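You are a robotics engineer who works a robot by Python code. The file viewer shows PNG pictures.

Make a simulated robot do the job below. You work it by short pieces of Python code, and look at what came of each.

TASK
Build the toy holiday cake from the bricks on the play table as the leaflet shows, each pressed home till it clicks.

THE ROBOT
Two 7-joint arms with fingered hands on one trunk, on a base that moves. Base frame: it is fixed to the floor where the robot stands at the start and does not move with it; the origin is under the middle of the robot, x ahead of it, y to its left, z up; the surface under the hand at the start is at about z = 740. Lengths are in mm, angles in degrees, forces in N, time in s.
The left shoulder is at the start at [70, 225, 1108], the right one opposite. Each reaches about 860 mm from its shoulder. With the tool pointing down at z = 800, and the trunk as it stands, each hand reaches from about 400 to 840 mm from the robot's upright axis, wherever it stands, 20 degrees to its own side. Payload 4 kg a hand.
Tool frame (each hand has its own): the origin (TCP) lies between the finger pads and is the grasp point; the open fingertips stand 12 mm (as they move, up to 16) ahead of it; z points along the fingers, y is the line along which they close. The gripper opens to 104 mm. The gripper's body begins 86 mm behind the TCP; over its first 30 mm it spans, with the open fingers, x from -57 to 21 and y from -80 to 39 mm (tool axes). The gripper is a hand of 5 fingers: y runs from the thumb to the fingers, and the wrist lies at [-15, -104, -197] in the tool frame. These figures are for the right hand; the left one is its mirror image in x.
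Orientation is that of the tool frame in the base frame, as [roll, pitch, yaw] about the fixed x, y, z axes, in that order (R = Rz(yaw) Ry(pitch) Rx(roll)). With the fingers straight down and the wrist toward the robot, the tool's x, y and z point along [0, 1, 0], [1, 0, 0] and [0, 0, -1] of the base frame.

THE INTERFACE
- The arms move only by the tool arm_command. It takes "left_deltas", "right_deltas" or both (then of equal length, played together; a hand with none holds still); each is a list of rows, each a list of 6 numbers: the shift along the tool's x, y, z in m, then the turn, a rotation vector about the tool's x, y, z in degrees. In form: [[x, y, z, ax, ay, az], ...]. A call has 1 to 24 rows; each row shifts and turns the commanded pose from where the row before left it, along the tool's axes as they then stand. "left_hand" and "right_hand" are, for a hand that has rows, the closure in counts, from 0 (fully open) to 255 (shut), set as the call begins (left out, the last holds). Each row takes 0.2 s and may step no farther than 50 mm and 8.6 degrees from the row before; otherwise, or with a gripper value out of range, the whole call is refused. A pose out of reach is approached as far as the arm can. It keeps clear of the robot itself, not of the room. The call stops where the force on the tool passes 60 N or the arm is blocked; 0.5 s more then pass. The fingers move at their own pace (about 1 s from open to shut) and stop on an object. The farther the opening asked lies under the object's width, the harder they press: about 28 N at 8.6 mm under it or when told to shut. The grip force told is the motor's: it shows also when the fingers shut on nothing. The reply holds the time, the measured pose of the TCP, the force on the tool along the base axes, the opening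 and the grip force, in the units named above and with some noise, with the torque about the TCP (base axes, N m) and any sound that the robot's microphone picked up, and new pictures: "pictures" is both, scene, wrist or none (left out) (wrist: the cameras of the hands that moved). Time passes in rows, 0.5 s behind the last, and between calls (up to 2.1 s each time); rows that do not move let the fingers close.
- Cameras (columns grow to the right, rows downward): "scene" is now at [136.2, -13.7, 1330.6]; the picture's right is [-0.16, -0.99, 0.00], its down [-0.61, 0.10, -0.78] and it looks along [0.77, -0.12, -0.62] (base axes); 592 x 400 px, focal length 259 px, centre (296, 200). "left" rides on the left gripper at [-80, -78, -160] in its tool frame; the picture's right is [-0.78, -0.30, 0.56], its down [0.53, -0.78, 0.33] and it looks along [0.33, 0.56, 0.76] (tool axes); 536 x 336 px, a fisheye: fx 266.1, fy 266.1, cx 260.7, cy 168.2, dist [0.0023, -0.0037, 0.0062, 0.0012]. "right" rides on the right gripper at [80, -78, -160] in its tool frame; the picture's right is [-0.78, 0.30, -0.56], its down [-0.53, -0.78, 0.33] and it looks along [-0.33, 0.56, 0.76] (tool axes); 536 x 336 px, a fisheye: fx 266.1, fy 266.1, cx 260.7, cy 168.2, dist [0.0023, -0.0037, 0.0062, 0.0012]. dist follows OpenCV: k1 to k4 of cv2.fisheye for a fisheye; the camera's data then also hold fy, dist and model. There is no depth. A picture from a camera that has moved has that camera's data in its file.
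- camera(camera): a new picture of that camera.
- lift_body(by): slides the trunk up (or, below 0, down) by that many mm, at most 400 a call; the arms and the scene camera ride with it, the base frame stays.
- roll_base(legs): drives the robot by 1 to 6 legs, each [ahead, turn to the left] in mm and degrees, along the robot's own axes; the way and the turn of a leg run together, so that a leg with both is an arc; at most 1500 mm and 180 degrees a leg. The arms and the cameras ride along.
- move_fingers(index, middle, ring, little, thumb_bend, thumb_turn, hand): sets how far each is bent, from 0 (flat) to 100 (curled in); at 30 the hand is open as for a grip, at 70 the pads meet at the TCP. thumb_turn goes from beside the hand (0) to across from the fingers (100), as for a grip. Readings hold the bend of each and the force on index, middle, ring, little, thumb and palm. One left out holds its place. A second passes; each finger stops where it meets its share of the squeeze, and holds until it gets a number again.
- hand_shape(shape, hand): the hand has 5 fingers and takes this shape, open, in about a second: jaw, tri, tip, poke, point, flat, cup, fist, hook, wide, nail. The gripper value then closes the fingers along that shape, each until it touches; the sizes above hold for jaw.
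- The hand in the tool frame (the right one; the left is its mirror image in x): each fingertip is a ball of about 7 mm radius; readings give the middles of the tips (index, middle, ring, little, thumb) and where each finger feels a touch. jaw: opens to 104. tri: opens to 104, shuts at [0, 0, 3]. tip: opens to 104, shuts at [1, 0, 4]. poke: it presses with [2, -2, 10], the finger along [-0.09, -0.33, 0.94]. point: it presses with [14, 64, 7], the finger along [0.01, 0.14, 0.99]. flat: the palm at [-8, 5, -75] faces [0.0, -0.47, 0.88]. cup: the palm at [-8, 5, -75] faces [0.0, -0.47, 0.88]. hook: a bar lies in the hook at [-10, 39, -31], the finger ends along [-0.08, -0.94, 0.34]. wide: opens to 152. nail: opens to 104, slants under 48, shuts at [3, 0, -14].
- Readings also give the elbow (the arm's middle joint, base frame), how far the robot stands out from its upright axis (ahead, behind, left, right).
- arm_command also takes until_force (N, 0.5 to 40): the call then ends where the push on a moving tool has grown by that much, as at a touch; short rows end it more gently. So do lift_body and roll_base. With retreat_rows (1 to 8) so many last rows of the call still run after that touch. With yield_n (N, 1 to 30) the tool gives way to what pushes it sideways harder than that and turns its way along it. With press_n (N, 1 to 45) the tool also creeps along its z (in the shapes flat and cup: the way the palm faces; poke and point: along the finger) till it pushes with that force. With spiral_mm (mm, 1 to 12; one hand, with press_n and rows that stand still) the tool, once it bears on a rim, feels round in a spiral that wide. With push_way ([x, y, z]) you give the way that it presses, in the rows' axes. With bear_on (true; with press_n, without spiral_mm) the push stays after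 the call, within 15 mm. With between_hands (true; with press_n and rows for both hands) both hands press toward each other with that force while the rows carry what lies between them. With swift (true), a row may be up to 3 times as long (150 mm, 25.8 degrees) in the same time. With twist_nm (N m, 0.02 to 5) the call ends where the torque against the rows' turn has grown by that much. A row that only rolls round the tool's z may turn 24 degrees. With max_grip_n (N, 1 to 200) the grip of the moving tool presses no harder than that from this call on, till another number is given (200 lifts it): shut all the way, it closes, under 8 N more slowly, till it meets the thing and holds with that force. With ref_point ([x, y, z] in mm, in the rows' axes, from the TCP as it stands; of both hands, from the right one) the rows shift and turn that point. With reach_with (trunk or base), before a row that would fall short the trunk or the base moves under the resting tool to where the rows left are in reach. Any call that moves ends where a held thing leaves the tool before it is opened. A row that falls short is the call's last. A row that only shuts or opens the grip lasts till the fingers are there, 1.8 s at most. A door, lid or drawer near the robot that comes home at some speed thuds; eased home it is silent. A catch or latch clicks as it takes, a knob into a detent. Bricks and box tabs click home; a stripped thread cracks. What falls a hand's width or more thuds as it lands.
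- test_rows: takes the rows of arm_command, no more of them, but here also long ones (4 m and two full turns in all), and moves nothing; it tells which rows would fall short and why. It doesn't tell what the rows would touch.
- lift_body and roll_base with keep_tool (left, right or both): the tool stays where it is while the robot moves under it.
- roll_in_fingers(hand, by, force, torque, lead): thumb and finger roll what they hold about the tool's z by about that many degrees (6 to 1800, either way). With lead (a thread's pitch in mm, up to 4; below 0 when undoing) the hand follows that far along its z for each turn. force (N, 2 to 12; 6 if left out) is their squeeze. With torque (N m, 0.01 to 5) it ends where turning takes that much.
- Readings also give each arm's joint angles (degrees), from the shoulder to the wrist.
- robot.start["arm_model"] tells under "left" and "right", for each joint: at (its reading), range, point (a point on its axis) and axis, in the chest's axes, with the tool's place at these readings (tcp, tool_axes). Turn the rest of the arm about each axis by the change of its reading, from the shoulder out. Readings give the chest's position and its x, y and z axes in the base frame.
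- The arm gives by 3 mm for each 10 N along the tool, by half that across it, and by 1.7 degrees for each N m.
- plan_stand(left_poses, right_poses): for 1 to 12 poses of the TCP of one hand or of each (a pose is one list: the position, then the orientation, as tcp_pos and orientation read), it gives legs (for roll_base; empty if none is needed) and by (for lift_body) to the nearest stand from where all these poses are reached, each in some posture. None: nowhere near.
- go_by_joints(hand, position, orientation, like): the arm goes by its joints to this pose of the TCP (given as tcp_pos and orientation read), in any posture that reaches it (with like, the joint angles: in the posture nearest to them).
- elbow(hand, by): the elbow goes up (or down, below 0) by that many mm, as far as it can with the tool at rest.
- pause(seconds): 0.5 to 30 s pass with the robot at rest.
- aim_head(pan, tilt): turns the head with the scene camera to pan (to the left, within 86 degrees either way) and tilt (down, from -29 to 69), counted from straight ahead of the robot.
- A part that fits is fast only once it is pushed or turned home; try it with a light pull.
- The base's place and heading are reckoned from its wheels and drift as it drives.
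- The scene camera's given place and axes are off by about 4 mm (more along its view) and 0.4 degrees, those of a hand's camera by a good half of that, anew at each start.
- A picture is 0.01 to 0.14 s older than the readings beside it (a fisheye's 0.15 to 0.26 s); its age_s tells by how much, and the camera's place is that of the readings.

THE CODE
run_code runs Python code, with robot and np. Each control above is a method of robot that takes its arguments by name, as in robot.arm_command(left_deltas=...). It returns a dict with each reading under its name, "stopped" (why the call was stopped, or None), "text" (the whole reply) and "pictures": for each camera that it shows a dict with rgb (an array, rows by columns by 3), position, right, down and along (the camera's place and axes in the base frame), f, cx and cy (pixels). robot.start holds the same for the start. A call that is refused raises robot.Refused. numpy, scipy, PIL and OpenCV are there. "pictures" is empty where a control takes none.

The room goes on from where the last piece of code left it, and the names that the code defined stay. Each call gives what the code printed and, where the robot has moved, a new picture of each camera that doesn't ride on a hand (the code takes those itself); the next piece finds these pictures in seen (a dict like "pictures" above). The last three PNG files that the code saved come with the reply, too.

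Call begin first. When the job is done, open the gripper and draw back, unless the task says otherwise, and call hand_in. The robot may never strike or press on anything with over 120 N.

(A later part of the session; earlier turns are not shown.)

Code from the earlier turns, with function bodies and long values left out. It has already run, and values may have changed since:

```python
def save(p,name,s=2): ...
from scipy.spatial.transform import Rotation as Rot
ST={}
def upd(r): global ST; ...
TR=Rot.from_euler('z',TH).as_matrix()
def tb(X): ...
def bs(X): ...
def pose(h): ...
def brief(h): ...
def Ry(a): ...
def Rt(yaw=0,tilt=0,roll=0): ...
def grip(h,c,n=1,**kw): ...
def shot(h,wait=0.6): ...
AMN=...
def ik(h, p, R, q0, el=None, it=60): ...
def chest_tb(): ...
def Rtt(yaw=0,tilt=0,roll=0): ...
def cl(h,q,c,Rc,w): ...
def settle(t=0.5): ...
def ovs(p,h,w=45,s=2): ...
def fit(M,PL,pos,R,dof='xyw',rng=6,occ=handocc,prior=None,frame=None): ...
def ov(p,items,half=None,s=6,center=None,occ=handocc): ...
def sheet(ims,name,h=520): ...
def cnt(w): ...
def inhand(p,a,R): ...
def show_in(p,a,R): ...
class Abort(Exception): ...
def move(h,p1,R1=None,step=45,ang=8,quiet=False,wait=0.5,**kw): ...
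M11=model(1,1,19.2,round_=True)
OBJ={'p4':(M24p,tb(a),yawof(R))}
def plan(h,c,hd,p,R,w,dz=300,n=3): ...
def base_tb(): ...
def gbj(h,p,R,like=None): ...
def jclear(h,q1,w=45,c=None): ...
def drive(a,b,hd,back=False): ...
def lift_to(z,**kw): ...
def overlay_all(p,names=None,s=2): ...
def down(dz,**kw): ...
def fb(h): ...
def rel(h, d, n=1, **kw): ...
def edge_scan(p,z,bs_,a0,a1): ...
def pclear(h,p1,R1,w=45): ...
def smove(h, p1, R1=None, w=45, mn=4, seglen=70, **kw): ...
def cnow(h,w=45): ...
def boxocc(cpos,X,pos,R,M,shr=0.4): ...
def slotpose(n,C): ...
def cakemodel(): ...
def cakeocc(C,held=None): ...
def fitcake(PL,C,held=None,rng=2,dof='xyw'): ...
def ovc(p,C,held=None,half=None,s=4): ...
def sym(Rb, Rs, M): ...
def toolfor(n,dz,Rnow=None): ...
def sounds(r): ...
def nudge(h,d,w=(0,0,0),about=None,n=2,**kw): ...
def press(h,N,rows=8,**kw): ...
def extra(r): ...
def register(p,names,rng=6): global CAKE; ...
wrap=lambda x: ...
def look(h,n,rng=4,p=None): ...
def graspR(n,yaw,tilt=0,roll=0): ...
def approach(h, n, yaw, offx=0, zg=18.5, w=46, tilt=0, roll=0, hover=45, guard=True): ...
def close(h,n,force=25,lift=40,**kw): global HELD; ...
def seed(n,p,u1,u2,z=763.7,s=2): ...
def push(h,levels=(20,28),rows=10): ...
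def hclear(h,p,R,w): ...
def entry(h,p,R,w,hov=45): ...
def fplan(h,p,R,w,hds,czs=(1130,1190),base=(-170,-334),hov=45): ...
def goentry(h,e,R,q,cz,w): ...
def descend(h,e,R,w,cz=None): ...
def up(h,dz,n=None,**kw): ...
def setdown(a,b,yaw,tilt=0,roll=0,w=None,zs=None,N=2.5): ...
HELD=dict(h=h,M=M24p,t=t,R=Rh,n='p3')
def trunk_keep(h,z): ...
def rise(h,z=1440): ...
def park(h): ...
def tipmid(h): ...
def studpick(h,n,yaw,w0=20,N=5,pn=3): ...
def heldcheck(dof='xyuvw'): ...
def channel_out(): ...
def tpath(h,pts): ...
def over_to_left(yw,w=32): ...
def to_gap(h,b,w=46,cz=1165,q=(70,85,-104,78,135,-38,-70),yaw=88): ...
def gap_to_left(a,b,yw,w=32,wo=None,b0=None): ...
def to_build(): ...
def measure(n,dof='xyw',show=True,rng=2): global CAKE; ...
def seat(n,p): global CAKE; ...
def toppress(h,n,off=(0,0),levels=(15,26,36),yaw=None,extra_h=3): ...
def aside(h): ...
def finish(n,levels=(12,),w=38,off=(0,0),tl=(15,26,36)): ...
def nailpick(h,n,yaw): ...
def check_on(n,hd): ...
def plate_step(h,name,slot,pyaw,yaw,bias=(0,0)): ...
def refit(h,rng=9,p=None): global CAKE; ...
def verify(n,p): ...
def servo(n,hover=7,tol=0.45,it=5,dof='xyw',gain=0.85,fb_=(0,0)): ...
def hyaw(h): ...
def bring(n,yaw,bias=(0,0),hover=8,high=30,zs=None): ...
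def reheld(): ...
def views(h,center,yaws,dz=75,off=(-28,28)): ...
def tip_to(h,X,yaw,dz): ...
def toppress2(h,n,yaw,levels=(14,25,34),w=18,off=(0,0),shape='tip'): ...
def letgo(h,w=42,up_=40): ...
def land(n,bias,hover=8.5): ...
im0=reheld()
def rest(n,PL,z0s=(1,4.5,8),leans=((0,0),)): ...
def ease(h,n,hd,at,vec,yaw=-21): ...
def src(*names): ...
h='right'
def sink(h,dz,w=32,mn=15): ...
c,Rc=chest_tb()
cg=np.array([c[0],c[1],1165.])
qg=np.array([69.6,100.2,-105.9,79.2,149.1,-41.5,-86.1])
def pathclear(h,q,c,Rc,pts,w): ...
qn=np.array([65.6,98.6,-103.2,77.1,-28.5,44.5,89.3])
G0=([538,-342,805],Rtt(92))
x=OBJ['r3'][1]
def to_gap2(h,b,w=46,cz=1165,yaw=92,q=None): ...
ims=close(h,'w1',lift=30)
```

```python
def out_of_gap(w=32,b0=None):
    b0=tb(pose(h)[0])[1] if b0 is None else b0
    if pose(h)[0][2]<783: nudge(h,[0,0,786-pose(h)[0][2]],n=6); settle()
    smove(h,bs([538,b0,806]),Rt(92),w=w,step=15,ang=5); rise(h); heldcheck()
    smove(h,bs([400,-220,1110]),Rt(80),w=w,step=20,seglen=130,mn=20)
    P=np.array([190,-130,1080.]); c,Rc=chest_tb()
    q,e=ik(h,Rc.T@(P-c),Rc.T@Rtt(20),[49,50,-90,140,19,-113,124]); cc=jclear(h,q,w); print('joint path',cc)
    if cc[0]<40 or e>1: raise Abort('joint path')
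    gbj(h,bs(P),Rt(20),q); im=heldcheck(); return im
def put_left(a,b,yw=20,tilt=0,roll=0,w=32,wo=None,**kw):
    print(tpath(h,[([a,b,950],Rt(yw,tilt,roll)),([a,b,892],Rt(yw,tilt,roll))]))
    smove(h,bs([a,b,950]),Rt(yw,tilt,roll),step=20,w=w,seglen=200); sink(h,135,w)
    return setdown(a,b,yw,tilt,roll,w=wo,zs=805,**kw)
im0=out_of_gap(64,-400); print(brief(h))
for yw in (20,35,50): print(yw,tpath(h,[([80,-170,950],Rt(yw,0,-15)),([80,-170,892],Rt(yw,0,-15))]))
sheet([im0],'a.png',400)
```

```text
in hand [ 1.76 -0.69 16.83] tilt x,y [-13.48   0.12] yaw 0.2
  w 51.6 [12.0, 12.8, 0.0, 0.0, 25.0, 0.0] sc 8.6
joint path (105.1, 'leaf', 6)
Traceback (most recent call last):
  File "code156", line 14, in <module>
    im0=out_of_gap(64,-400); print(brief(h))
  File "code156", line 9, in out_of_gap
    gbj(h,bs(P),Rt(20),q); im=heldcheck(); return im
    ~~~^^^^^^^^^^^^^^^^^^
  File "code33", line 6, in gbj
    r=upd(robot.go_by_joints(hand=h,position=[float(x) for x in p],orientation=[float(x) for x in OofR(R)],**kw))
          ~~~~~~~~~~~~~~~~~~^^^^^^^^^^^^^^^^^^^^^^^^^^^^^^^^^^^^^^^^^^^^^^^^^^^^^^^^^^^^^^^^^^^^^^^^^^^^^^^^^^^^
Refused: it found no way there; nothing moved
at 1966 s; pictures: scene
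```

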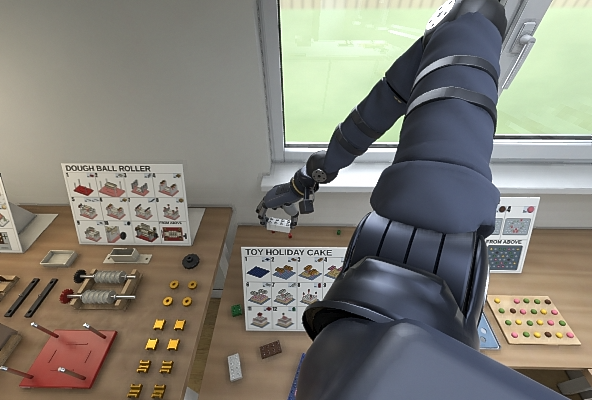

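```python
print(brief(h))
def repost(w=32):
    c,Rc=chest_tb()
    for P,yw in (([190,-130,1080],20),([230,-120,1085],35),([260,-120,1085],50)):
        P=np.array(P,float); q,e=ik(h,Rc.T@(P-c),Rc.T@Rtt(yw),[49,50,-90,140,19,-113,124]); cc=jclear(h,q,w); print('joint path',q.round(),cc)
        if cc[0]<40 or e>1: continue
        try: gbj(h,bs(P),Rt(yw),q); return True
        except robot.Refused as ex: print(ex)
    raise Abort('no posture change')
smove(h,bs([320,-125,1095]),Rt(66),w=64,step=20,seglen=130,mn=20); print(brief(h))
repost(64); im0=heldcheck(); print(brief(h))
for yw in (20,35,50): print(yw,tpath(h,[([80,-170,950],Rt(yw,0,-15)),([80,-170,892],Rt(yw,0,-15))]))
sheet([im0],'a.png',400)
```

```text
right tb=[ 398.9  -218.14 1110.2 ] o=[ 179.9    0.  -175.5] F=[-1.2 -0.1 -0.3] w=51.7 g=25.0 el=[ 347.91 -493.24 1564.2 ] q=[-13.5 115.1 -37.7 118.2 -80.4  -3.5 173.3] stop=None
right tb=[ 321.89 -128.17 1094.9 ] o=[-179.8    0.   170.3] F=[-0.8 -1.1  0. ] w=50.9 g=24.8 el=[ 359.67 -328.53 1579.6 ] q=[-50.2 136.4  -5.4 128.9 -10.6 -34.6 139.8] stop=None
joint path [  49.   50.  -90.  139.   19. -112.  124.] (58.9, 'leaf', 6)
in hand [ 2.6  -0.48 16.69] tilt x,y [-16.63   0.34] yaw -0.49
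  w 51.0 [12.5, 11.9, 0.0, 0.1, 24.3, 0.0] sc 7.0
right tb=[ 190.59 -129.39 1079.9 ] o=[-179.9    0.2  124.2] F=[ 0.5  0.2 -0.5] w=51.0 g=25.0 el=[ 361.38 -336.72 1307.5 ] q=[  54.    49.2  -95.5  139.2   21.2 -111.5  127.2] stop=None
20 every row is in reach
35 every row is in reach
50 every row is in reach
at 1974 s; pictures: scene, a.png
```

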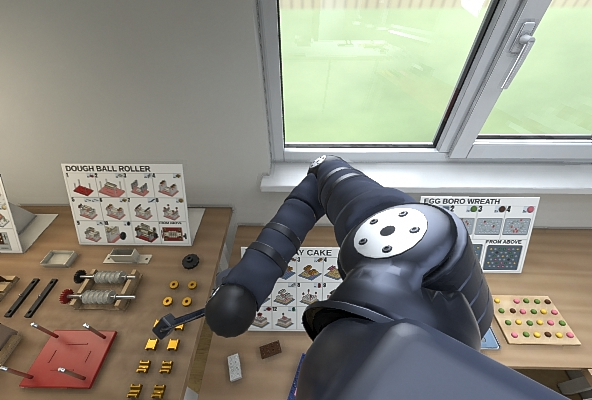

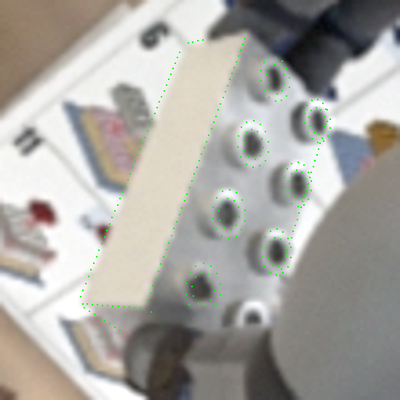

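```python
def out_of_gap(w=32,b0=None):
    b0=tb(pose(h)[0])[1] if b0 is None else b0
    if pose(h)[0][2]<783: nudge(h,[0,0,786-pose(h)[0][2]],n=6); settle()
    smove(h,bs([538,b0,806]),Rt(92),w=w,step=15,ang=5); rise(h); heldcheck()
    smove(h,bs([320,-125,1095]),Rt(66),w=w,step=20,seglen=130,mn=20); print(brief(h))
    repost(w); return heldcheck()
im=put_left(80,-172,20,0,-15,w=64,wo=76); sheet([im],'a.png',420); print(brief(h))
```

```text
every row is in reach
sink (112.7, 'leaf', 43) (289.2, 'lpins', 0)
STOP stopped in row 9 (right hand): the force on the tool changed by as much as was asked; the commanded pose now l
down at [  79.76 -171.25  755.1 ] expected z 756.9 [0.6, 0.3, 1.1]
w1 [  79.35 -172.62] 20.4 moved [-0.65 -0.62] sc 7.8
right tb=[  78.7  -171.38  805.5 ] o=[179.8  15.  124.6] F=[ 0.5 -0.3 -0.2] w=75.5 g=0.1 el=[ 261.73 -219.71 1095.2 ] q=[  50.1   18.6 -119.6  114.2   30.4 -114.3  148. ] stop=None
at 1989 s; pictures: scene, a.png
```

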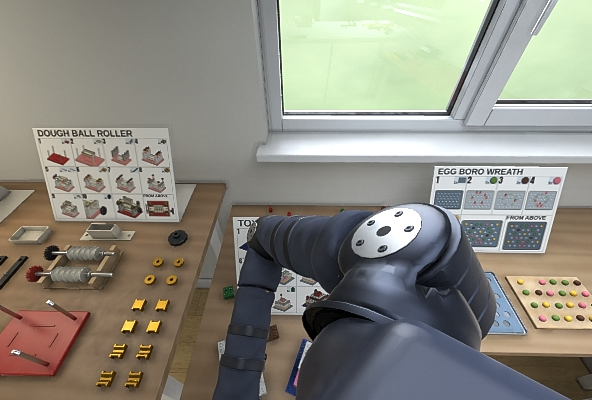

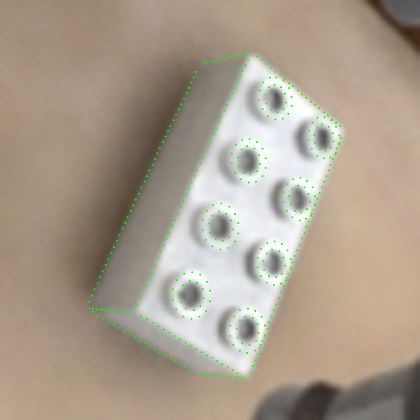

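```python
move(h,pose(h)[0]+[0,0,30],Rt(20)); grip(h,cnt(32),2)
to_gap2(h,-290,w=32,q=qg,yaw=90)
smove(h,bs([505,-277,800]),Rt(108),w=32,step=15,ang=5)
p,a,R=approach(h,'r3',115,w=32,zg=17,hover=32); sheet([ov(p,[(M11,a,R)],half=45,s=6)],'a.png',520); print(brief(h),cnow(h,32))
```

```text
park path (213.3, 'ltab', 0)
entry [ 538. -290. 1078.] [  69.   95. -102.   80.  143.  -40.  -78.] 0.0 (101.1, 'sill', 18)
right tb=[ 538.8  -290.21 1078.1 ] o=[ 179.8    0.1 -165.8] F=[ 0.4  0.3 -0.3] w=32.2 g=0.0 el=[ 345.74 -555.9  1438.9 ] q=[ 51.2  96.  -85.6  80.8 145.6 -39.5 -79.5] stop=None
descent (28.3, 'leaf', 33) (215.4, 'lpins', 1)
right tb=[ 536.86 -290.54  806.  ] o=[-179.8    0.2 -165.2] F=[-0.1  0.3 -0.4] w=32.2 g=0.0 el=[ 344.68 -551.6  1166.8 ] q=[ 48.6  96.1 -82.8  81.2 144.7 -39.8 -78.8] stop=None (32.6, 'leaf', 33)
r3 [ 480.85 -277.69] 0.0 moved [ 2.55 -1.05] sc 6.4
r3 [ 480.77 -277.53] 0.0 moved [-0.08  0.16] sc 5.6
r3 [ 481.37 -276.74] 0.0 moved [0.6  0.79] sc 5.6
in hand [-0.39  0.44 17.84] tilt x,y [-0.06  0.08] yaw 25.18
right tb=[ 481.93 -277.24  757.6 ] o=[ 180.     0.  -140.3] F=[-0.5 -0.5  0.9] w=32.2 g=0.1 el=[ 356.39 -531.9  1143.5 ] q=[  46.1   90.   -84.9   80.   146.8  -48.  -100.9] stop=None (26.8, 'foot', 0)
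at 2018 s; pictures: scene, a.png
```

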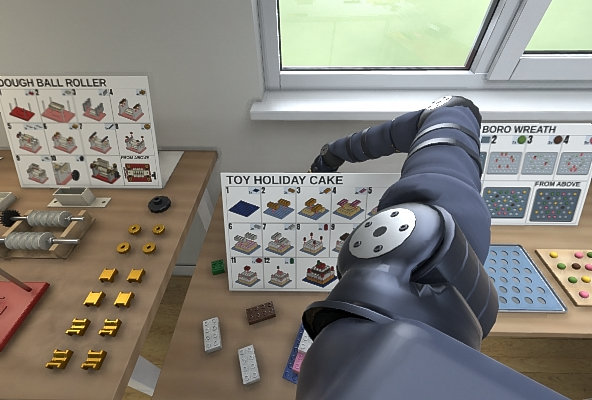

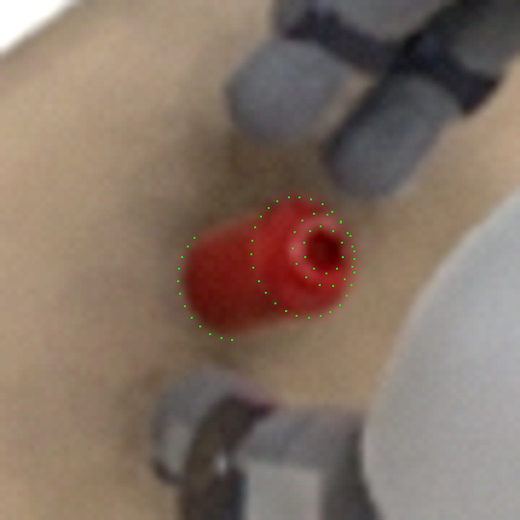

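```python
ims=close(h,'r3',force=7,lift=30); sheet(ims,'a.png',480); print(brief(h),cnow(h)); fb(h)
```

```text
right tb=[ 481.84 -277.22  757.7 ] o=[ 180.     0.  -140.2] F=[-0.8  1.1  0.2] w=7.9 g=4.8 
    [[8.0, 9.0, 4.3], [-8.7, 10.4, 4.0], [-25.2, -7.1, -61.6], [-35.6, -7.1, -67.7], [-0.8, -14.0, 2.8]] [1.9, 3.2, 0.0, 0.0, 4.9, 0.0] [[3.9, 5.5, 4.0], [-5.8, 6.0, 3.6], None, None, [0.1, -7.4, 1.4]]
r3 [ 482.53 -277.9 ] 0.0 moved [ 1.17 -1.16] sc 5.3
in hand [-0.94 -1.11 17.95] tilt x,y [-0.06  0.08] yaw 25.18
in hand [-1.55 -1.02 17.95] tilt x,y [-0.06  0.08] yaw 25.18
w 7.9 g 4.9 sc 5.861446213843895
right tb=[ 482.26 -275.99  788.2 ] o=[ 180.     0.  -140.3] F=[-0.7  0.   0.5] w=7.9 g=4.9 el=[ 350.94 -542.58 1156.5 ] q=[ 47.6  92.9 -82.3  82.9 143.6 -50.4 -96.4] stop=None (32.0, 'leaf', 33)
right tb=[ 482.26 -275.99  788.2 ] o=[ 180.     0.  -140.3] F=[-0.7  0.   0.5] w=7.9 g=4.9 
    [[8.0, 9.0, 4.3], [-8.7, 10.4, 4.0], [-24.8, -4.5, -64.7], [-36.0, -5.4, -69.2], [-0.8, -14.0, 2.8]] [1.7, 3.4, 0.1, 0.0, 5.2, 0.0] [[3.5, 5.3, 4.3], [-5.8, 5.8, 3.8], None, None, [-1.2, -8.4, 2.6]]
at 2023 s; pictures: scene, a.png
```

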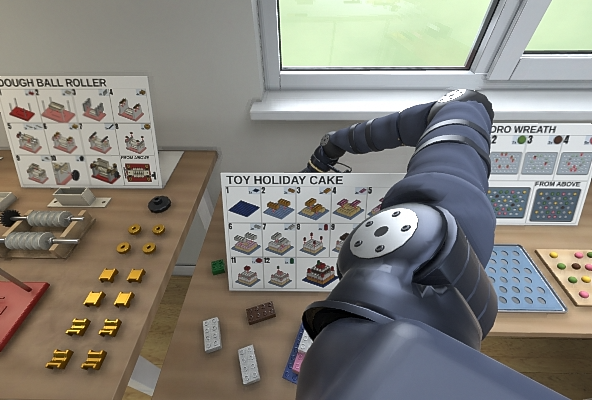

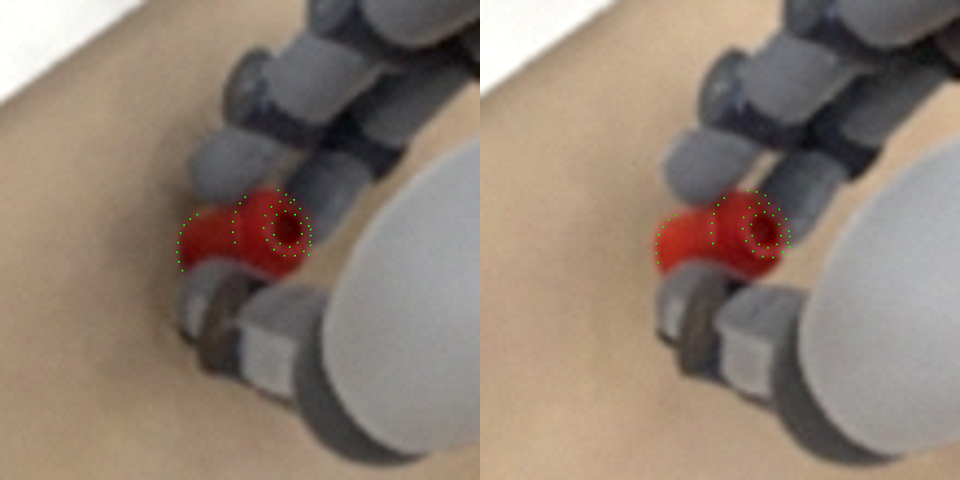

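```python
grip(h,255,2,max_grip_n=10); settle(); reheld()
smove(h,bs([515,-277,802]),Rt(104),w=20,step=15,ang=5)
im=gap_to_left(42,-105,20,w=20,wo=28); sheet([im],'a.png',420); print(brief(h))
```

```text
in hand [-1.6  -1.07 17.95] tilt x,y [-0.06  0.08] yaw 25.18
in hand [-0.87 -1.24 17.95] tilt x,y [-0.06  0.08] yaw 25.18
  w 6.8 [2.7, 5.0, 0.0, 0.1, 7.0, 0.0] sc 6.8
STOP stopped in row 9 (right hand): the force on the tool changed by as much as was asked; the commanded pose now l
down at [  42.03 -103.94  757.  ] expected z 757.9 [0.1, -0.6, 0.6]
r3 [  40.33 -103.49] -95.0 moved [-1.67  1.51] sc 5.8
right tb=[  41.97 -102.17  807.5 ] o=[-179.9    0.1  124.7] F=[ 0.1  0.5 -0.4] w=27.9 g=0.1 el=[ 202.68 -333.23 1010.4 ] q=[  19.7   20.6  -85.1  111.5  -10.5 -112.6  118.3] stop=None
at 2057 s; pictures: scene, a.png
```

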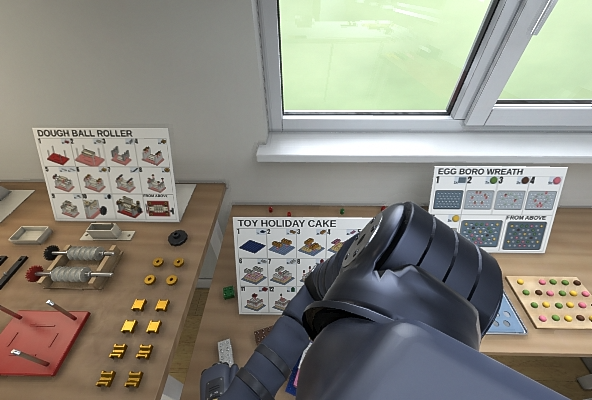

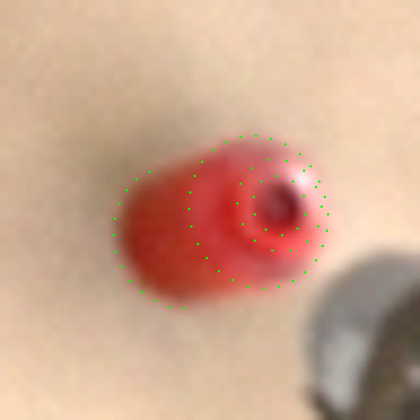

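```python
move(h,pose(h)[0]+[0,0,30]); grip(h,cnt(32),2)
to_gap2(h,-231,w=32,q=qg,yaw=90)
c,Rc=chest_tb(); x=OBJ['r2'][1]
print(pathclear(h,ST['right_joint angles'],c,Rc,[(tb(pose(h)[0]),Rtt(90)),([590,-231,795],Rtt(90,0,-15)),(x+[0,0,45],Rtt(90,0,-22)),(x+[0,0,16],Rtt(90,0,-22))],32))
smove(h,bs([590,-231,795]),Rt(90,0,-15),w=32,step=15,ang=5)
p,a,R=approach(h,'r2',90,w=32,zg=16.3,roll=-22,hover=28); sheet([ov(p,[(M11,a,R)],half=45,s=6)],'a.png',520); print(brief(h),cnow(h,32))
```

```text
park path (167.5, 'leaf', 43)
entry [ 538. -231. 1079.] [ 67.  89. -97.  80. 135. -38. -68.] 0.0 (101.9, 'sill', 18)
right tb=[ 538.62 -230.25 1079.2 ] o=[ 179.6   -0.2 -165.2] F=[-0.2 -0.5  1. ] w=31.4 g=0.1 el=[ 358.79 -523.85 1427.7 ] q=[ 47.6  88.8 -77.4  79.1 135.8 -38.5 -69.1] stop=None
descent (26.7, 'leaf', 33) (218.5, 'lpins', 0)
right tb=[ 536.63 -231.18  805.5 ] o=[-179.8    0.3 -165.9] F=[-0.5  0.4  0.2] w=31.4 g=0.0 el=[ 358.65 -528.36 1156.8 ] q=[ 43.6  89.1 -73.5  80.  134.2 -37.5 -67.4] stop=None (31.7, 'leaf', 33)
((23.1, 'sill', 29), np.float64(0.0), 26, array([ 39,  80, -72,  67, 138, -21, -89]))
r2 [ 632.08 -232.92] 0.0 moved [ 0.68 -1.58] sc 6.5
r2 [ 633.03 -232.26] 0.0 moved [0.95 0.66] sc 5.4
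r2 [ 633.4  -231.33] 0.0 moved [0.37 0.93] sc 6.0
in hand [ 4.71 -0.7  15.83] tilt x,y [-21.48   0.23] yaw 0.6
right tb=[ 631.88 -230.75  756.5 ] o=[ 179.7   22.  -165. ] F=[-0.1  0.8  0.5] w=31.4 g=0.0 el=[ 367.08 -497.8  1111.6 ] q=[ 36.8  80.3 -70.   66.4 138.6 -21.9 -90.4] stop=None (26.8, 'leaf', 39)
at 2084 s; pictures: scene, a.png
```

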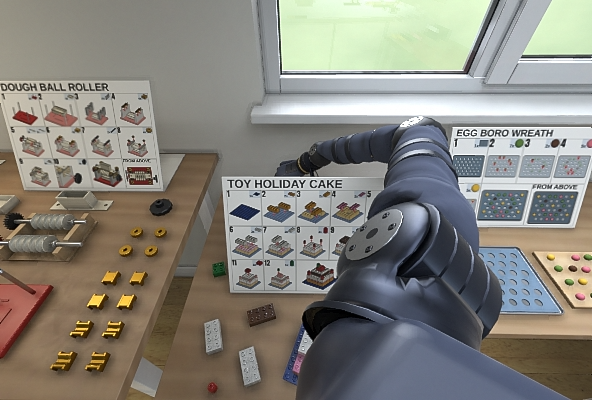

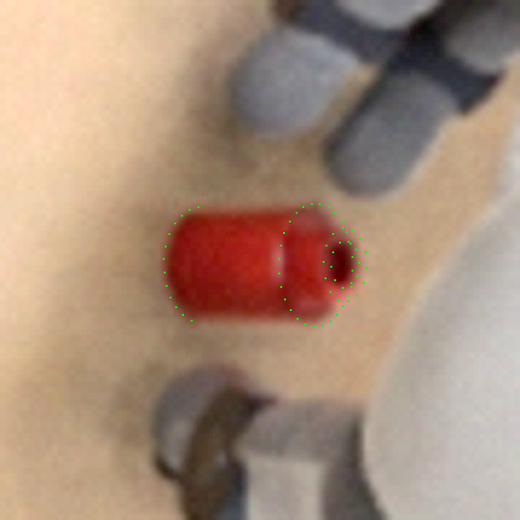

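```python
def rheld(upd_=True):
    h=HELD['h']; M=HELD['M']; p=shot(h); a0=p['pt']+p['Rt']@HELD['t']; R0=p['Rt']@HELD['R']
    cen=a0+R0@[0,0,13]; res=[]
    for ang in (0,-12,12):
        Rr=Rot.from_rotvec(np.radians(ang)*p['Rt'][:,1]).as_matrix()@R0
        res.append(fit(M,[p],cen-Rr@[0,0,13],Rr,'xyuv',rng=1.5))
    b=max(res,key=lambda r:r[2]); show_in(p,*b[:2]); print('  lean in room',np.degrees(TR.T@b[1][:,2])[:2],'sc',[round(r[2],1) for r in res],ST[h+'_finger forces'])
    if upd_: HELD['t'],HELD['R']=inhand(p,*b[:2])
    return ov(p,[(M,*b[:2])],half=40,s=6)
ims=close(h,'r2',force=7,lift=12); ims.append(rheld(False)); sheet(ims,'a.png',440); fb(h)
```

```text
right tb=[ 631.83 -230.94  756.5 ] o=[ 179.7   22.  -165. ] F=[-0.3 -0.9 -0.9] w=9.4 g=4.6 
    [[8.1, 10.5, 4.1], [-9.0, 11.7, 3.7], [-24.2, -6.5, -60.3], [-35.9, -7.6, -65.8], [0.1, -14.1, 2.1]] [1.5, 2.4, 0.1, 0.1, 4.5, 0.1] [[4.8, 6.0, 4.6], [-5.8, 7.4, 2.8], None, None, [-0.2, -7.9, 3.4]]
r2 [ 634.23 -230.86] 0.0 moved [0.84 0.47] sc 5.3
in hand [ 3.88 -0.15 16.26] tilt x,y [-21.48   0.23] yaw 0.6
in hand [ 4.33  0.04 16.08] tilt x,y [-21.48   0.23] yaw 0.6
w 8.8 g 7.0 sc 5.3445422197797745
in hand [ 2.34 -0.15 16.76] tilt x,y [-12.89  -0.11] yaw 0.57
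  lean in room [-9.   -0.42] sc [np.float64(6.3), np.float64(6.3), np.float64(5.3)] [2.1, 3.6, 0.0, 0.0, 5.7, 0.0]
right tb=[ 631.47 -230.33  767.6 ] o=[ 179.7   22.  -165. ] F=[ 0.4 -1.1 -0.6] w=8.8 g=7.1 
    [[8.9, 9.9, 3.5], [-9.0, 11.7, 3.7], [-24.8, -5.5, -65.0], [-37.2, -6.5, -70.6], [0.0, -12.6, 3.7]] [2.1, 3.6, 0.0, 0.0, 5.7, 0.0] [[5.0, 6.2, 5.3], [-6.2, 6.8, 3.0], None, None, [-0.4, -6.9, 3.1]]
at 2089 s; pictures: scene, a.png
```

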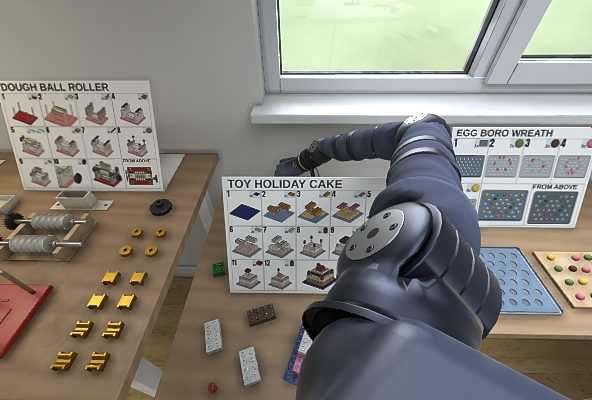

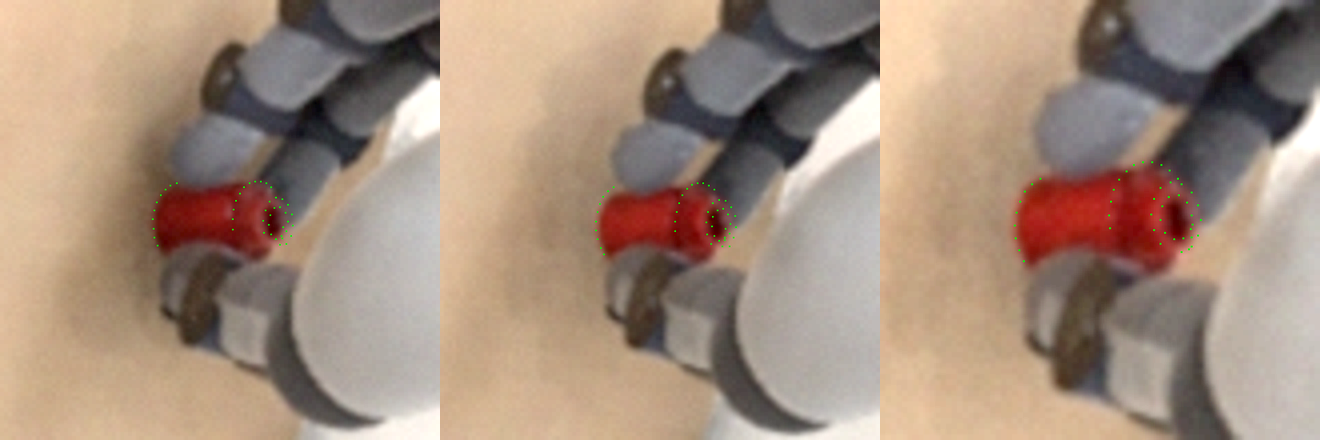

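```python
def rset(a,b,yaw,tilt=0,roll=0,w=28,hover=12,upz=30):
    h=HELD['h']; M=HELD['M']; n=HELD['n']; R=Rt(yaw,tilt,roll); pt=bs([a,b,740])-R@HELD['t']
    smove(h,pt+[0,0,hover+6],R,step=12,ang=5,w=20); smove(h,pt+[0,0,5],R,step=6,w=20)
    r=nudge(h,[0,0,-11],n=10,until_force=2.0)
    if not r['stopped']: raise Abort('no touch')
    settle(); print('down at',tb(pose(h)[0]),'expected z',pt[2].round(1),ST[h+'_wrist_force'])
    grip(h,cnt(w),4); OBJ[n]=(M,np.array([a,b,740.]),0.)
    p,a_,R_=look(h,n,rng=3); im=ov(p,[(M,a_,R_)],half=40,s=6)
    nudge(h,[0,0,upz],n=6); settle(); return im
im=rset(552,-255,90,roll=-17); print(brief(h),cnow(h,30)); sheet([im],'a.png',440)
```

```text
STOP stopped in row 9 (right hand): the force on the tool changed by as much as was asked; the commanded pose now l
down at [ 552.12 -251.93  755.7 ] expected z 756.7 [0.6, 0.7, 0.9]
r2 [ 551.92 -252.44] 0.0 moved [-0.08  2.56] sc 5.7
right tb=[ 552.38 -252.51  785.1 ] o=[-180.    16.7 -165.5] F=[ 0.5 -0.2 -0.4] w=29.4 g=0.0 el=[ 349.66 -541.53 1169.7 ] q=[ 33.5  93.5 -72.6  88.8 134.2 -15.4 -76.8] stop=None (32.2, 'leaf', 33)
at 2101 s; pictures: scene, a.png
```

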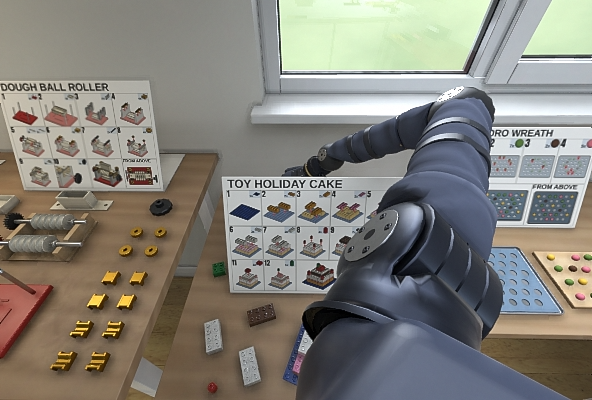

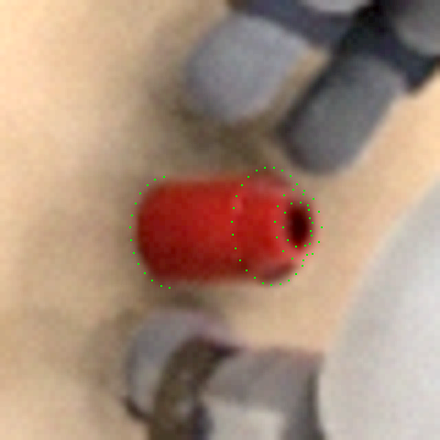

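```python
grip(h,cnt(32),2); c,Rc=chest_tb(); x=OBJ['r1'][1]
print(pathclear(h,ST['right_joint angles'],c,Rc,[(tb(pose(h)[0]),Rtt(90,0,-17)),([625,-160,788],Rtt(90,0,-25)),(x+[0,0,42],Rtt(90,0,-28)),(x+[0,0,16],Rtt(90,0,-28))],32))
smove(h,bs([625,-160,788]),Rt(90,0,-25),w=32,step=15,ang=5)
p,a,R=look(h,'r1'); print(brief(h),cnow(h,32)); ovs(p,h).save('b.png') if False else None
save(p,'a.png'); 
```

```text
((2.4, 'leaf', 40), np.float64(0.0), 41, array([ 40,  69, -61,  59, 108, -22, -70]))
r1 [ 660.02 -154.54] 0.0 moved [2.03 0.54] sc 7.1
right tb=[ 624.82 -158.68  789.7 ] o=[ 179.8   24.9 -165.6] F=[-0.1  0.8  0.1] w=32.5 g=0.0 el=[ 370.8  -479.85 1103.  ] q=[ 41.8  76.7 -65.2  72.2 100.6 -22.8 -55.5] stop=None (28.8, 'leaf', 39)
at 2106 s; pictures: scene, a.png
```

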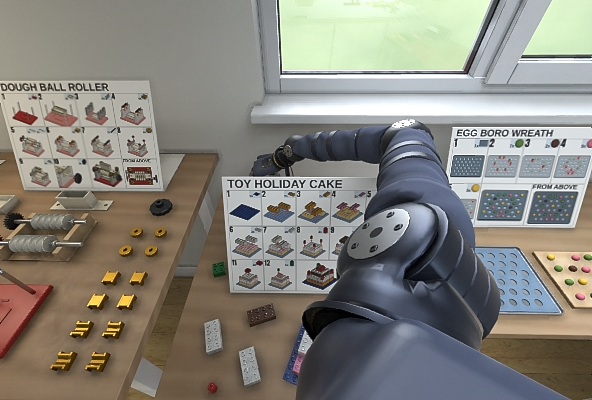

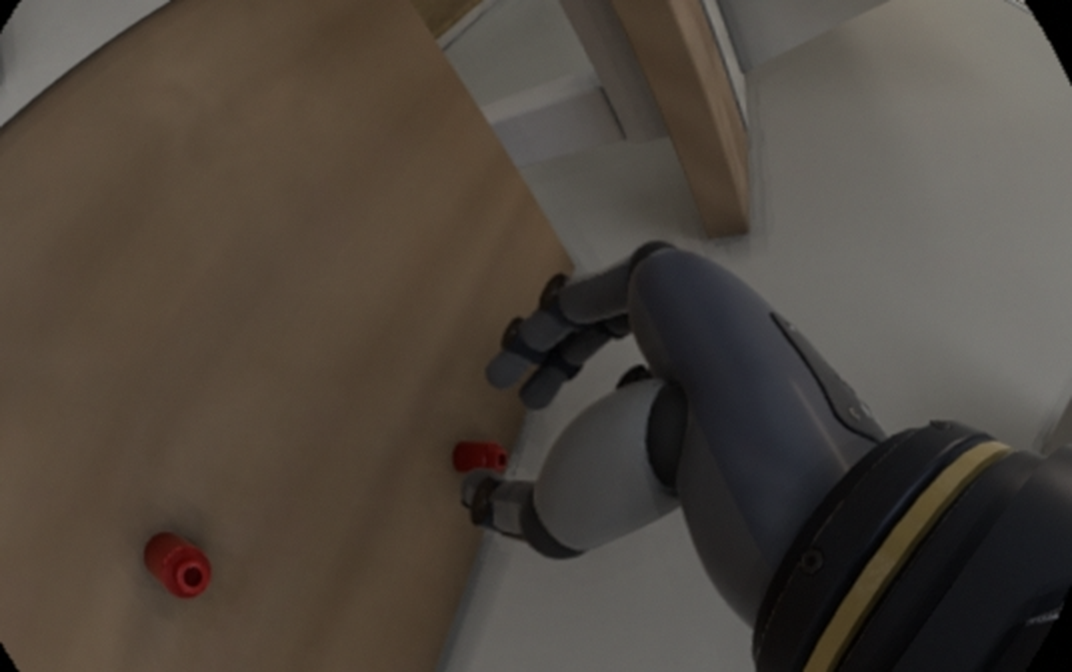

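```python
r=upd(robot.elbow(hand=h,by=30)); settle(); print(brief(h),cnow(h,32))
c,Rc=chest_tb(); x=OBJ['r1'][1]; print(c)
for dz in (0,20,40):
  for rl in (-28,-31):
    print(dz,rl,pathclear(h,ST['right_joint angles'],c+[0,0,dz],Rc,[(tb(pose(h)[0]),Rtt(90,0,-25)),(x+[0,0,42],Rtt(90,0,rl)),(x+[0,0,16],Rtt(90,0,rl))],32))
```

```text
right tb=[ 624.92 -158.7   789.7 ] o=[ 179.8   24.9 -165.6] F=[ 0.  -1.3  0.2] w=32.5 g=0.0 el=[ 378.91 -466.46 1132.9 ] q=[  70.1   77.5 -101.8   72.2  115.   -16.4  -61.5] stop=None (36.1, 'sill', 28)
[-166.01 -324.95 1167.2 ]
0 -28 ((8.8, 'wall', 18), np.float64(0.0), 33, array([ 59,  70, -92,  58, 131, -16, -82]))
0 -31 ((11.9, 'wall', 18), np.float64(0.0), 38, array([ 59,  71, -93,  61, 126, -12, -79]))
20 -28 ((8.8, 'wall', 18), np.float64(0.0), 29, array([ 54,  68, -88,  55, 135, -16, -88]))
20 -31 ((11.9, 'wall', 18), np.float64(0.0), 32, array([ 53,  68, -87,  57, 132, -12, -86]))
40 -28 ((8.8, 'wall', 18), np.float64(0.0), 25, array([ 50,  65, -84,  51, 139, -16, -94]))
40 -31 ((11.9, 'wall', 18), np.float64(0.0), 28, array([ 48,  66, -82,  54, 136, -12, -93]))
at 2108 s; pictures: scene
```

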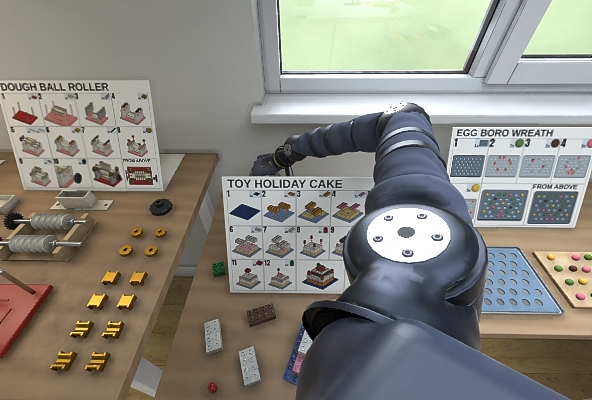

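```python
p,a,R=approach(h,'r1',90,w=32,zg=16.8,roll=-29,hover=26); im=ov(p,[(M11,a,R)],half=45,s=6); print(brief(h),cnow(h,32))
ims=close(h,'r1',force=7,lift=12); ims=[im,ims[0],rheld(False)]; sheet(ims,'a.png',440); print(cnow(h,20))
```

```text
r1 [ 659.8  -155.64] 0.0 moved [-0.22 -1.09] sc 5.8
r1 [ 659.56 -155.91] 0.0 moved [-0.24 -0.27] sc 6.0
r1 [ 659.62 -156.17] 0.0 moved [ 0.06 -0.25] sc 5.8
in hand [ 7.02 -0.73 14.56] tilt x,y [-27.79  -0.18] yaw 0.1
right tb=[ 658.19 -155.85  756.2 ] o=[-179.8   29.  -165.2] F=[ 0.9 -0.5  2.5] w=32.9 g=0.1 el=[ 379.85 -439.33 1097.7 ] q=[ 58.3  70.7 -91.2  60.  127.  -14.7 -78.9] stop=None (11.7, 'wall', 18)
right tb=[ 657.02 -157.2   757.6 ] o=[-179.8   29.  -165.2] F=[0.1 1.  2.3] w=8.3 g=6.3 
    [[9.1, 8.2, 4.3], [-8.8, 10.2, 4.4], [-25.2, -7.1, -61.8], [-35.0, -7.7, -67.4], [-0.1, -13.6, 2.4]] [3.9, 3.8, 0.0, 0.1, 6.4, 0.0] [[8.2, 5.9, 7.5], [-6.5, 6.6, 3.2], None, None, [0.0, -8.7, 2.9]]
r1 [ 660.94 -157.41] 0.0 moved [ 1.33 -1.24] sc 5.9
in hand [ 5.9  -1.43 16.32] tilt x,y [-27.8   -0.21] yaw 0.12
in hand [ 5.8  -2.01 16.37] tilt x,y [-27.8   -0.21] yaw 0.12
w 8.0 g 4.8 sc 5.649696751848437
in hand [ 4.4  -1.34 16.97] tilt x,y [-21.21  -2.41] yaw 0.49
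  lean in room [-7.23 -2.11] sc [np.float64(6.4), np.float64(6.4), np.float64(6.4)] [1.8, 3.4, 0.0, 0.0, 5.0, 0.1]
(12.1, 'wall', 18)
at 2119 s; pictures: scene, a.png
```

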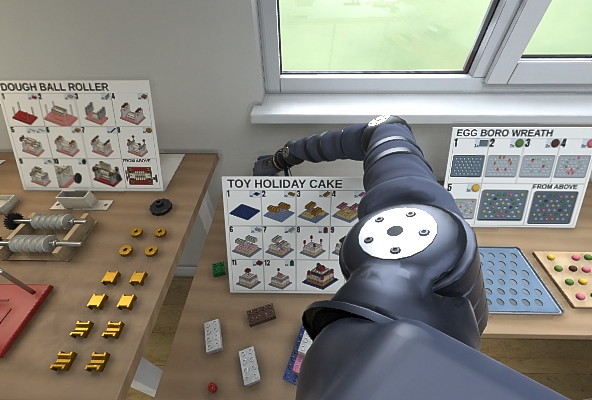

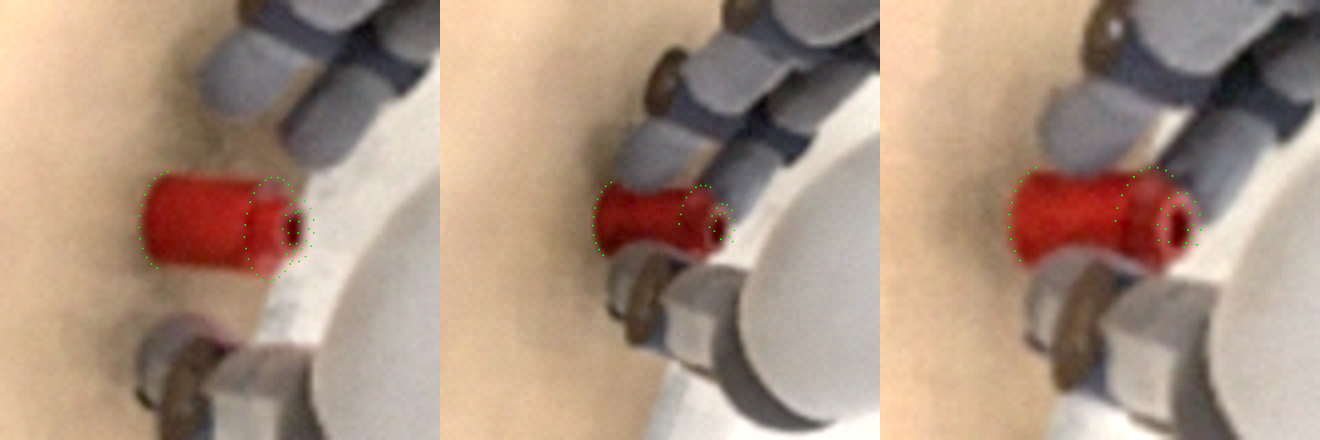

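```python
smove(h,bs([620,-165,775]),Rt(90,0,-26),w=20,step=10,ang=5)
im=rset(556,-185,90,roll=-23); print(brief(h),cnow(h,30)); sheet([im],'a.png',440)
c,Rc=chest_tb(); x=OBJ['g'][1]
for yw in (90,80,70):
  for rl in (-25,-29):
    print(yw,rl,pathclear(h,ST['right_joint angles'],c,Rc,[(tb(pose(h)[0]),Rtt(90,0,-23)),([570,-260,800],Rtt(90,0,-12)),([590,-440,795],Rtt(yw,0,-18)),(x+[0,0,42],Rtt(yw,0,rl)),(x+[0,0,16],Rtt(yw,0,rl))],32))
```

```text
STOP stopped in row 6 (right hand): the force on the tool changed by as much as was asked; the commanded pose now l
down at [ 552.72 -183.8   756.3 ] expected z 757.3 [-0.3, -0.6, 0.5]
r1 [ 553.92 -187.07] 0.0 moved [-2.08 -2.07] sc 5.9
right tb=[ 553.91 -183.6   784.5 ] o=[ 179.9   22.8 -165.5] F=[-0.5 -0.1  0.3] w=27.3 g=0.0 el=[ 367.83 -509.66 1149.7 ] q=[  75.5   86.  -110.4   90.7   81.5  -12.6  -26.6] stop=None (21.7, 'leaf', 37)
90 -25 ((16.4, 'sill', 29), np.float64(30.5), 2, array([ 107,  103, -145,   62,  162,  -34, -125]))
90 -29 ((18.8, 'wall', 18), np.float64(27.1), 2, array([ 109,  106, -145,   64,  162,  -31, -129]))
80 -25 ((9.7, 'wall', 16), np.float64(17.7), 2, array([ 106,  103, -145,   65,  162,  -25, -117]))
80 -29 ((14.2, 'wall', 16), np.float64(15.7), 2, array([ 107,  105, -145,   68,  162,  -21, -121]))
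70 -25 ((6.7, 'wall', 16), np.float64(6.4), 2, array([ 103,  102, -145,   68,  162,  -15, -108]))
70 -29 ((10.9, 'wall', 16), np.float64(6.0), 2, array([ 104,  104, -145,   71,  162,  -10, -111]))
at 2131 s; pictures: scene, a.png
```

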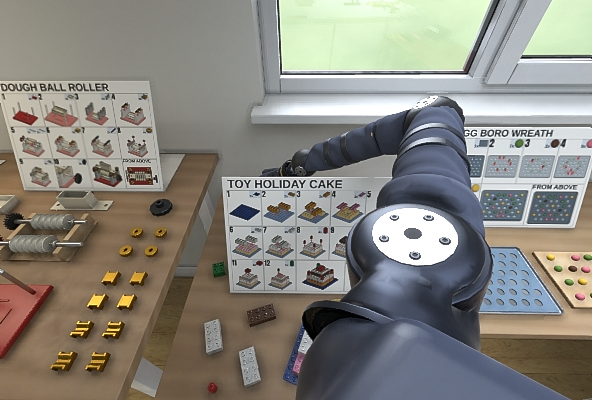

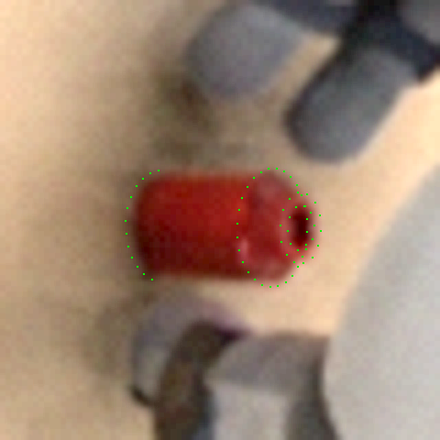

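```python
def rpick(h,n,yaw,zg=17,hover=30,lift=30,roll=0,tilt=0):
    p,a,R=approach(h,n,yaw,w=32,zg=zg,hover=hover,roll=roll,tilt=tilt)
    ims=close(h,n,force=7,lift=lift)
    if ST[h+'_grip_width']<4: raise Abort('not held')
    grip(h,255,2,max_grip_n=10); settle(); return ims+[reheld()]
smove(h,bs([552,-187,790]),Rt(90,0,-10),w=32,step=10,ang=5)
ims=rpick(h,'r1',90); print(brief(h))
im=gap_to_left(45,-55,20,w=20,wo=28); sheet([ims[1],im],'a.png',420); print(brief(h))
```

```text
r1 [ 556.44 -185.45] 0.0 moved [2.52 1.61] sc 6.9
r1 [ 555.95 -185.44] 0.0 moved [-0.5   0.02] sc 5.7
r1 [ 555.55 -185.86] 0.0 moved [-0.39 -0.42] sc 5.3
in hand [ 0.81 -0.99 15.01] tilt x,y [0.31 0.15] yaw -0.01
right tb=[ 556.63 -185.44  755.1 ] o=[ 179.8   -0.3 -165.5] F=[-0.5  0.9  0. ] w=7.4 g=5.3 
    [[9.4, 7.3, 4.5], [-9.0, 9.6, 4.4], [-24.0, -5.8, -63.0], [-36.1, -7.6, -68.5], [0.2, -14.0, 3.5]] [2.3, 2.2, 0.1, 0.1, 4.7, 0.0] [[5.9, 4.4, 4.3], [-6.1, 5.7, 3.6], None, None, [-1.2, -7.3, 3.0]]
r1 [ 556.06 -186.77] 0.0 moved [ 0.5  -0.91] sc 5.4
in hand [ 0.31 -1.9  14.95] tilt x,y [0.31 0.15] yaw -0.01
in hand [-0.34 -1.57 14.95] tilt x,y [0.31 0.15] yaw -0.01
w 7.0 g 5.1 sc 6.018856984704338
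in hand [-0.41 -1.35 14.95] tilt x,y [0.31 0.15] yaw -0.01
right tb=[ 557.58 -185.79  785.7 ] o=[ 179.8   -0.3 -165.5] F=[-0.2  0.1 -0.6] w=7.1 g=6.5 el=[ 377.29 -477.51 1136.  ] q=[  69.4   79.3 -100.6   69.3  139.1  -38.4  -70.1] stop=None
in hand [-0.11 -1.37 14.95] tilt x,y [0.31 0.15] yaw -0.01
  w 6.8 [3.4, 4.4, 0.0, 0.0, 6.0, 0.1] sc 6.8
STOP stopped in row 8 (right hand): the force on the tool changed by as much as was asked; the commanded pose now l
down at [ 47.49 -52.15 757.7 ] expected z 754.9 [0.0, -1.0, 1.3]
r1 [ 47.52 -53.49] -70.0 moved [2.52 1.51] sc 5.7
right tb=[ 48.8  -51.46 806.1 ] o=[-179.9   -0.1  124.5] F=[-0.2  0.9  0. ] w=29.1 g=0.1 el=[ 235.88 -221.79 1067.  ] q=[  44.2   15.3 -103.8  104.9   15.3 -108.7  137.4] stop=None
at 2179 s; pictures: scene, a.png
```

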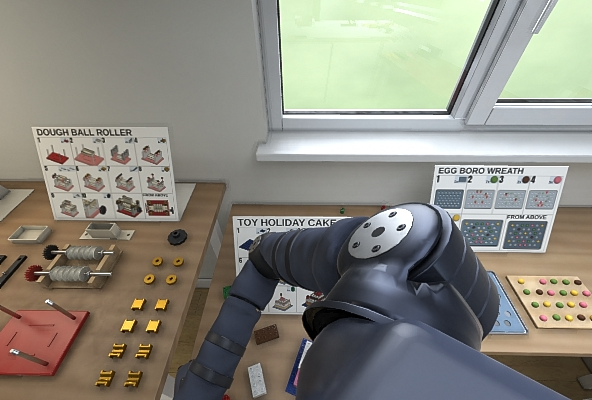

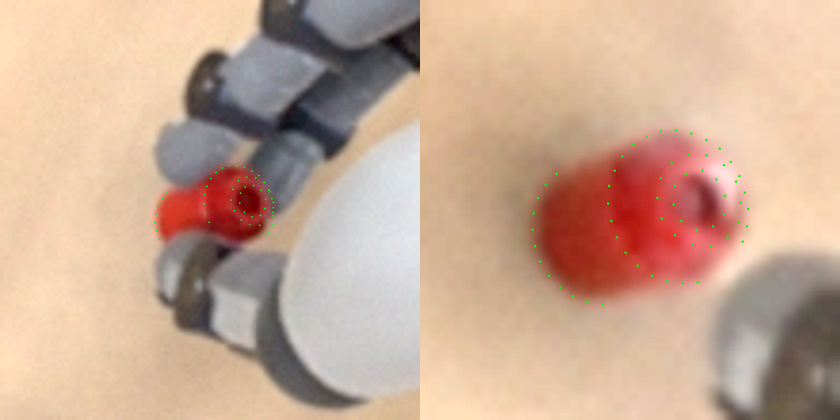

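```python
move(h,pose(h)[0]+[0,0,30]); grip(h,cnt(32),2)
to_gap2(h,-252,w=32,q=qg,yaw=90)
ims=rpick(h,'r2',90); print(brief(h))
im=gap_to_left(218,-50,20,w=20,wo=28); sheet([ims[1],im],'a.png',420); print(brief(h))
```

```text
park path (155.7, 'ltab', 0)
entry [ 538. -252. 1079.] [ 68.  91. -99.  80. 138. -39. -72.] 0.0 (101.9, 'sill', 18)
right tb=[ 539.08 -251.24 1079.8 ] o=[ 179.7    0.  -165.1] F=[0.5 0.5 0. ] w=32.2 g=0.0 el=[ 353.37 -535.98 1435.8 ] q=[ 43.1  91.3 -75.1  79.6 140.3 -38.4 -73.7] stop=None
descent (26.3, 'leaf', 33) (218.9, 'lpins', 0)
right tb=[ 537.28 -252.22  804.3 ] o=[-179.8    0.  -165.7] F=[-0.5  0.2  0. ] w=32.2 g=0.0 el=[ 351.41 -535.57 1163.  ] q=[ 44.3  91.5 -76.6  80.3 139.3 -37.8 -72.4] stop=None (32.7, 'leaf', 33)
r2 [ 552.17 -253.27] 0.0 moved [ 0.25 -0.83] sc 6.8
r2 [ 552.41 -253.1 ] 0.0 moved [0.24 0.17] sc 5.5
in hand [-0.01 -0.02 17.5 ] tilt x,y [0.19 0.31] yaw 0.32
right tb=[ 552.72 -252.81  759.4 ] o=[ 179.7   -0.2 -165.1] F=[0.5 0.4 0.7] w=7.1 g=5.3 
    [[8.7, 9.3, 4.2], [-9.3, 11.5, 3.7], [-24.8, -7.2, -62.1], [-35.8, -7.1, -68.3], [0.7, -12.7, 2.9]] [1.7, 3.5, 0.1, 0.2, 5.1, 0.1] [[3.8, 4.7, 5.0], [-5.3, 6.2, 4.2], None, None, [-1.3, -8.2, 3.2]]
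r2 [ 553.17 -253.74] 0.0 moved [ 0.76 -0.64] sc 5.5
in hand [-0.76 -1.03 18.55] tilt x,y [0.18 0.31] yaw 0.31
in hand [-0.93 -1.02 18.55] tilt x,y [0.18 0.31] yaw 0.31
w 7.0 g 5.3 sc 6.548448950985323
in hand [-1.11 -1.02 18.55] tilt x,y [0.18 0.31] yaw 0.31
right tb=[ 552.79 -253.75  787.8 ] o=[ 179.7   -0.2 -165.1] F=[ 0.3 -0.2  0.9] w=6.8 g=6.8 el=[ 359.79 -523.18 1147.9 ] q=[ 42.6  87.9 -75.7  73.5 143.2 -40.  -78.1] stop=None
in hand [-1.4  -1.01 18.55] tilt x,y [0.18 0.31] yaw 0.31
  w 6.8 [1.7, 5.4, 0.0, 0.0, 6.9, 0.0] sc 7.3
STOP stopped in row 9 (right hand): the force on the tool changed by as much as was asked; the commanded pose now l
down at [219.69 -49.33 756.8 ] expected z 758.5 [0.6, -0.1, 0.8]
r2 [218.32 -49.  ] -70.3 moved [0.32 1.  ] sc 5.4
right tb=[220.06 -48.7  808.2 ] o=[179.4  -0.1 124.5] F=[-0.2 -0.3  0.1] w=30.1 g=0.0 el=[ 287.83 -360.24 1059.9 ] q=[ 26.8  37.  -70.7 106.8   1.3 -92.3 106.2] stop=None
at 2241 s; pictures: scene, a.png
```

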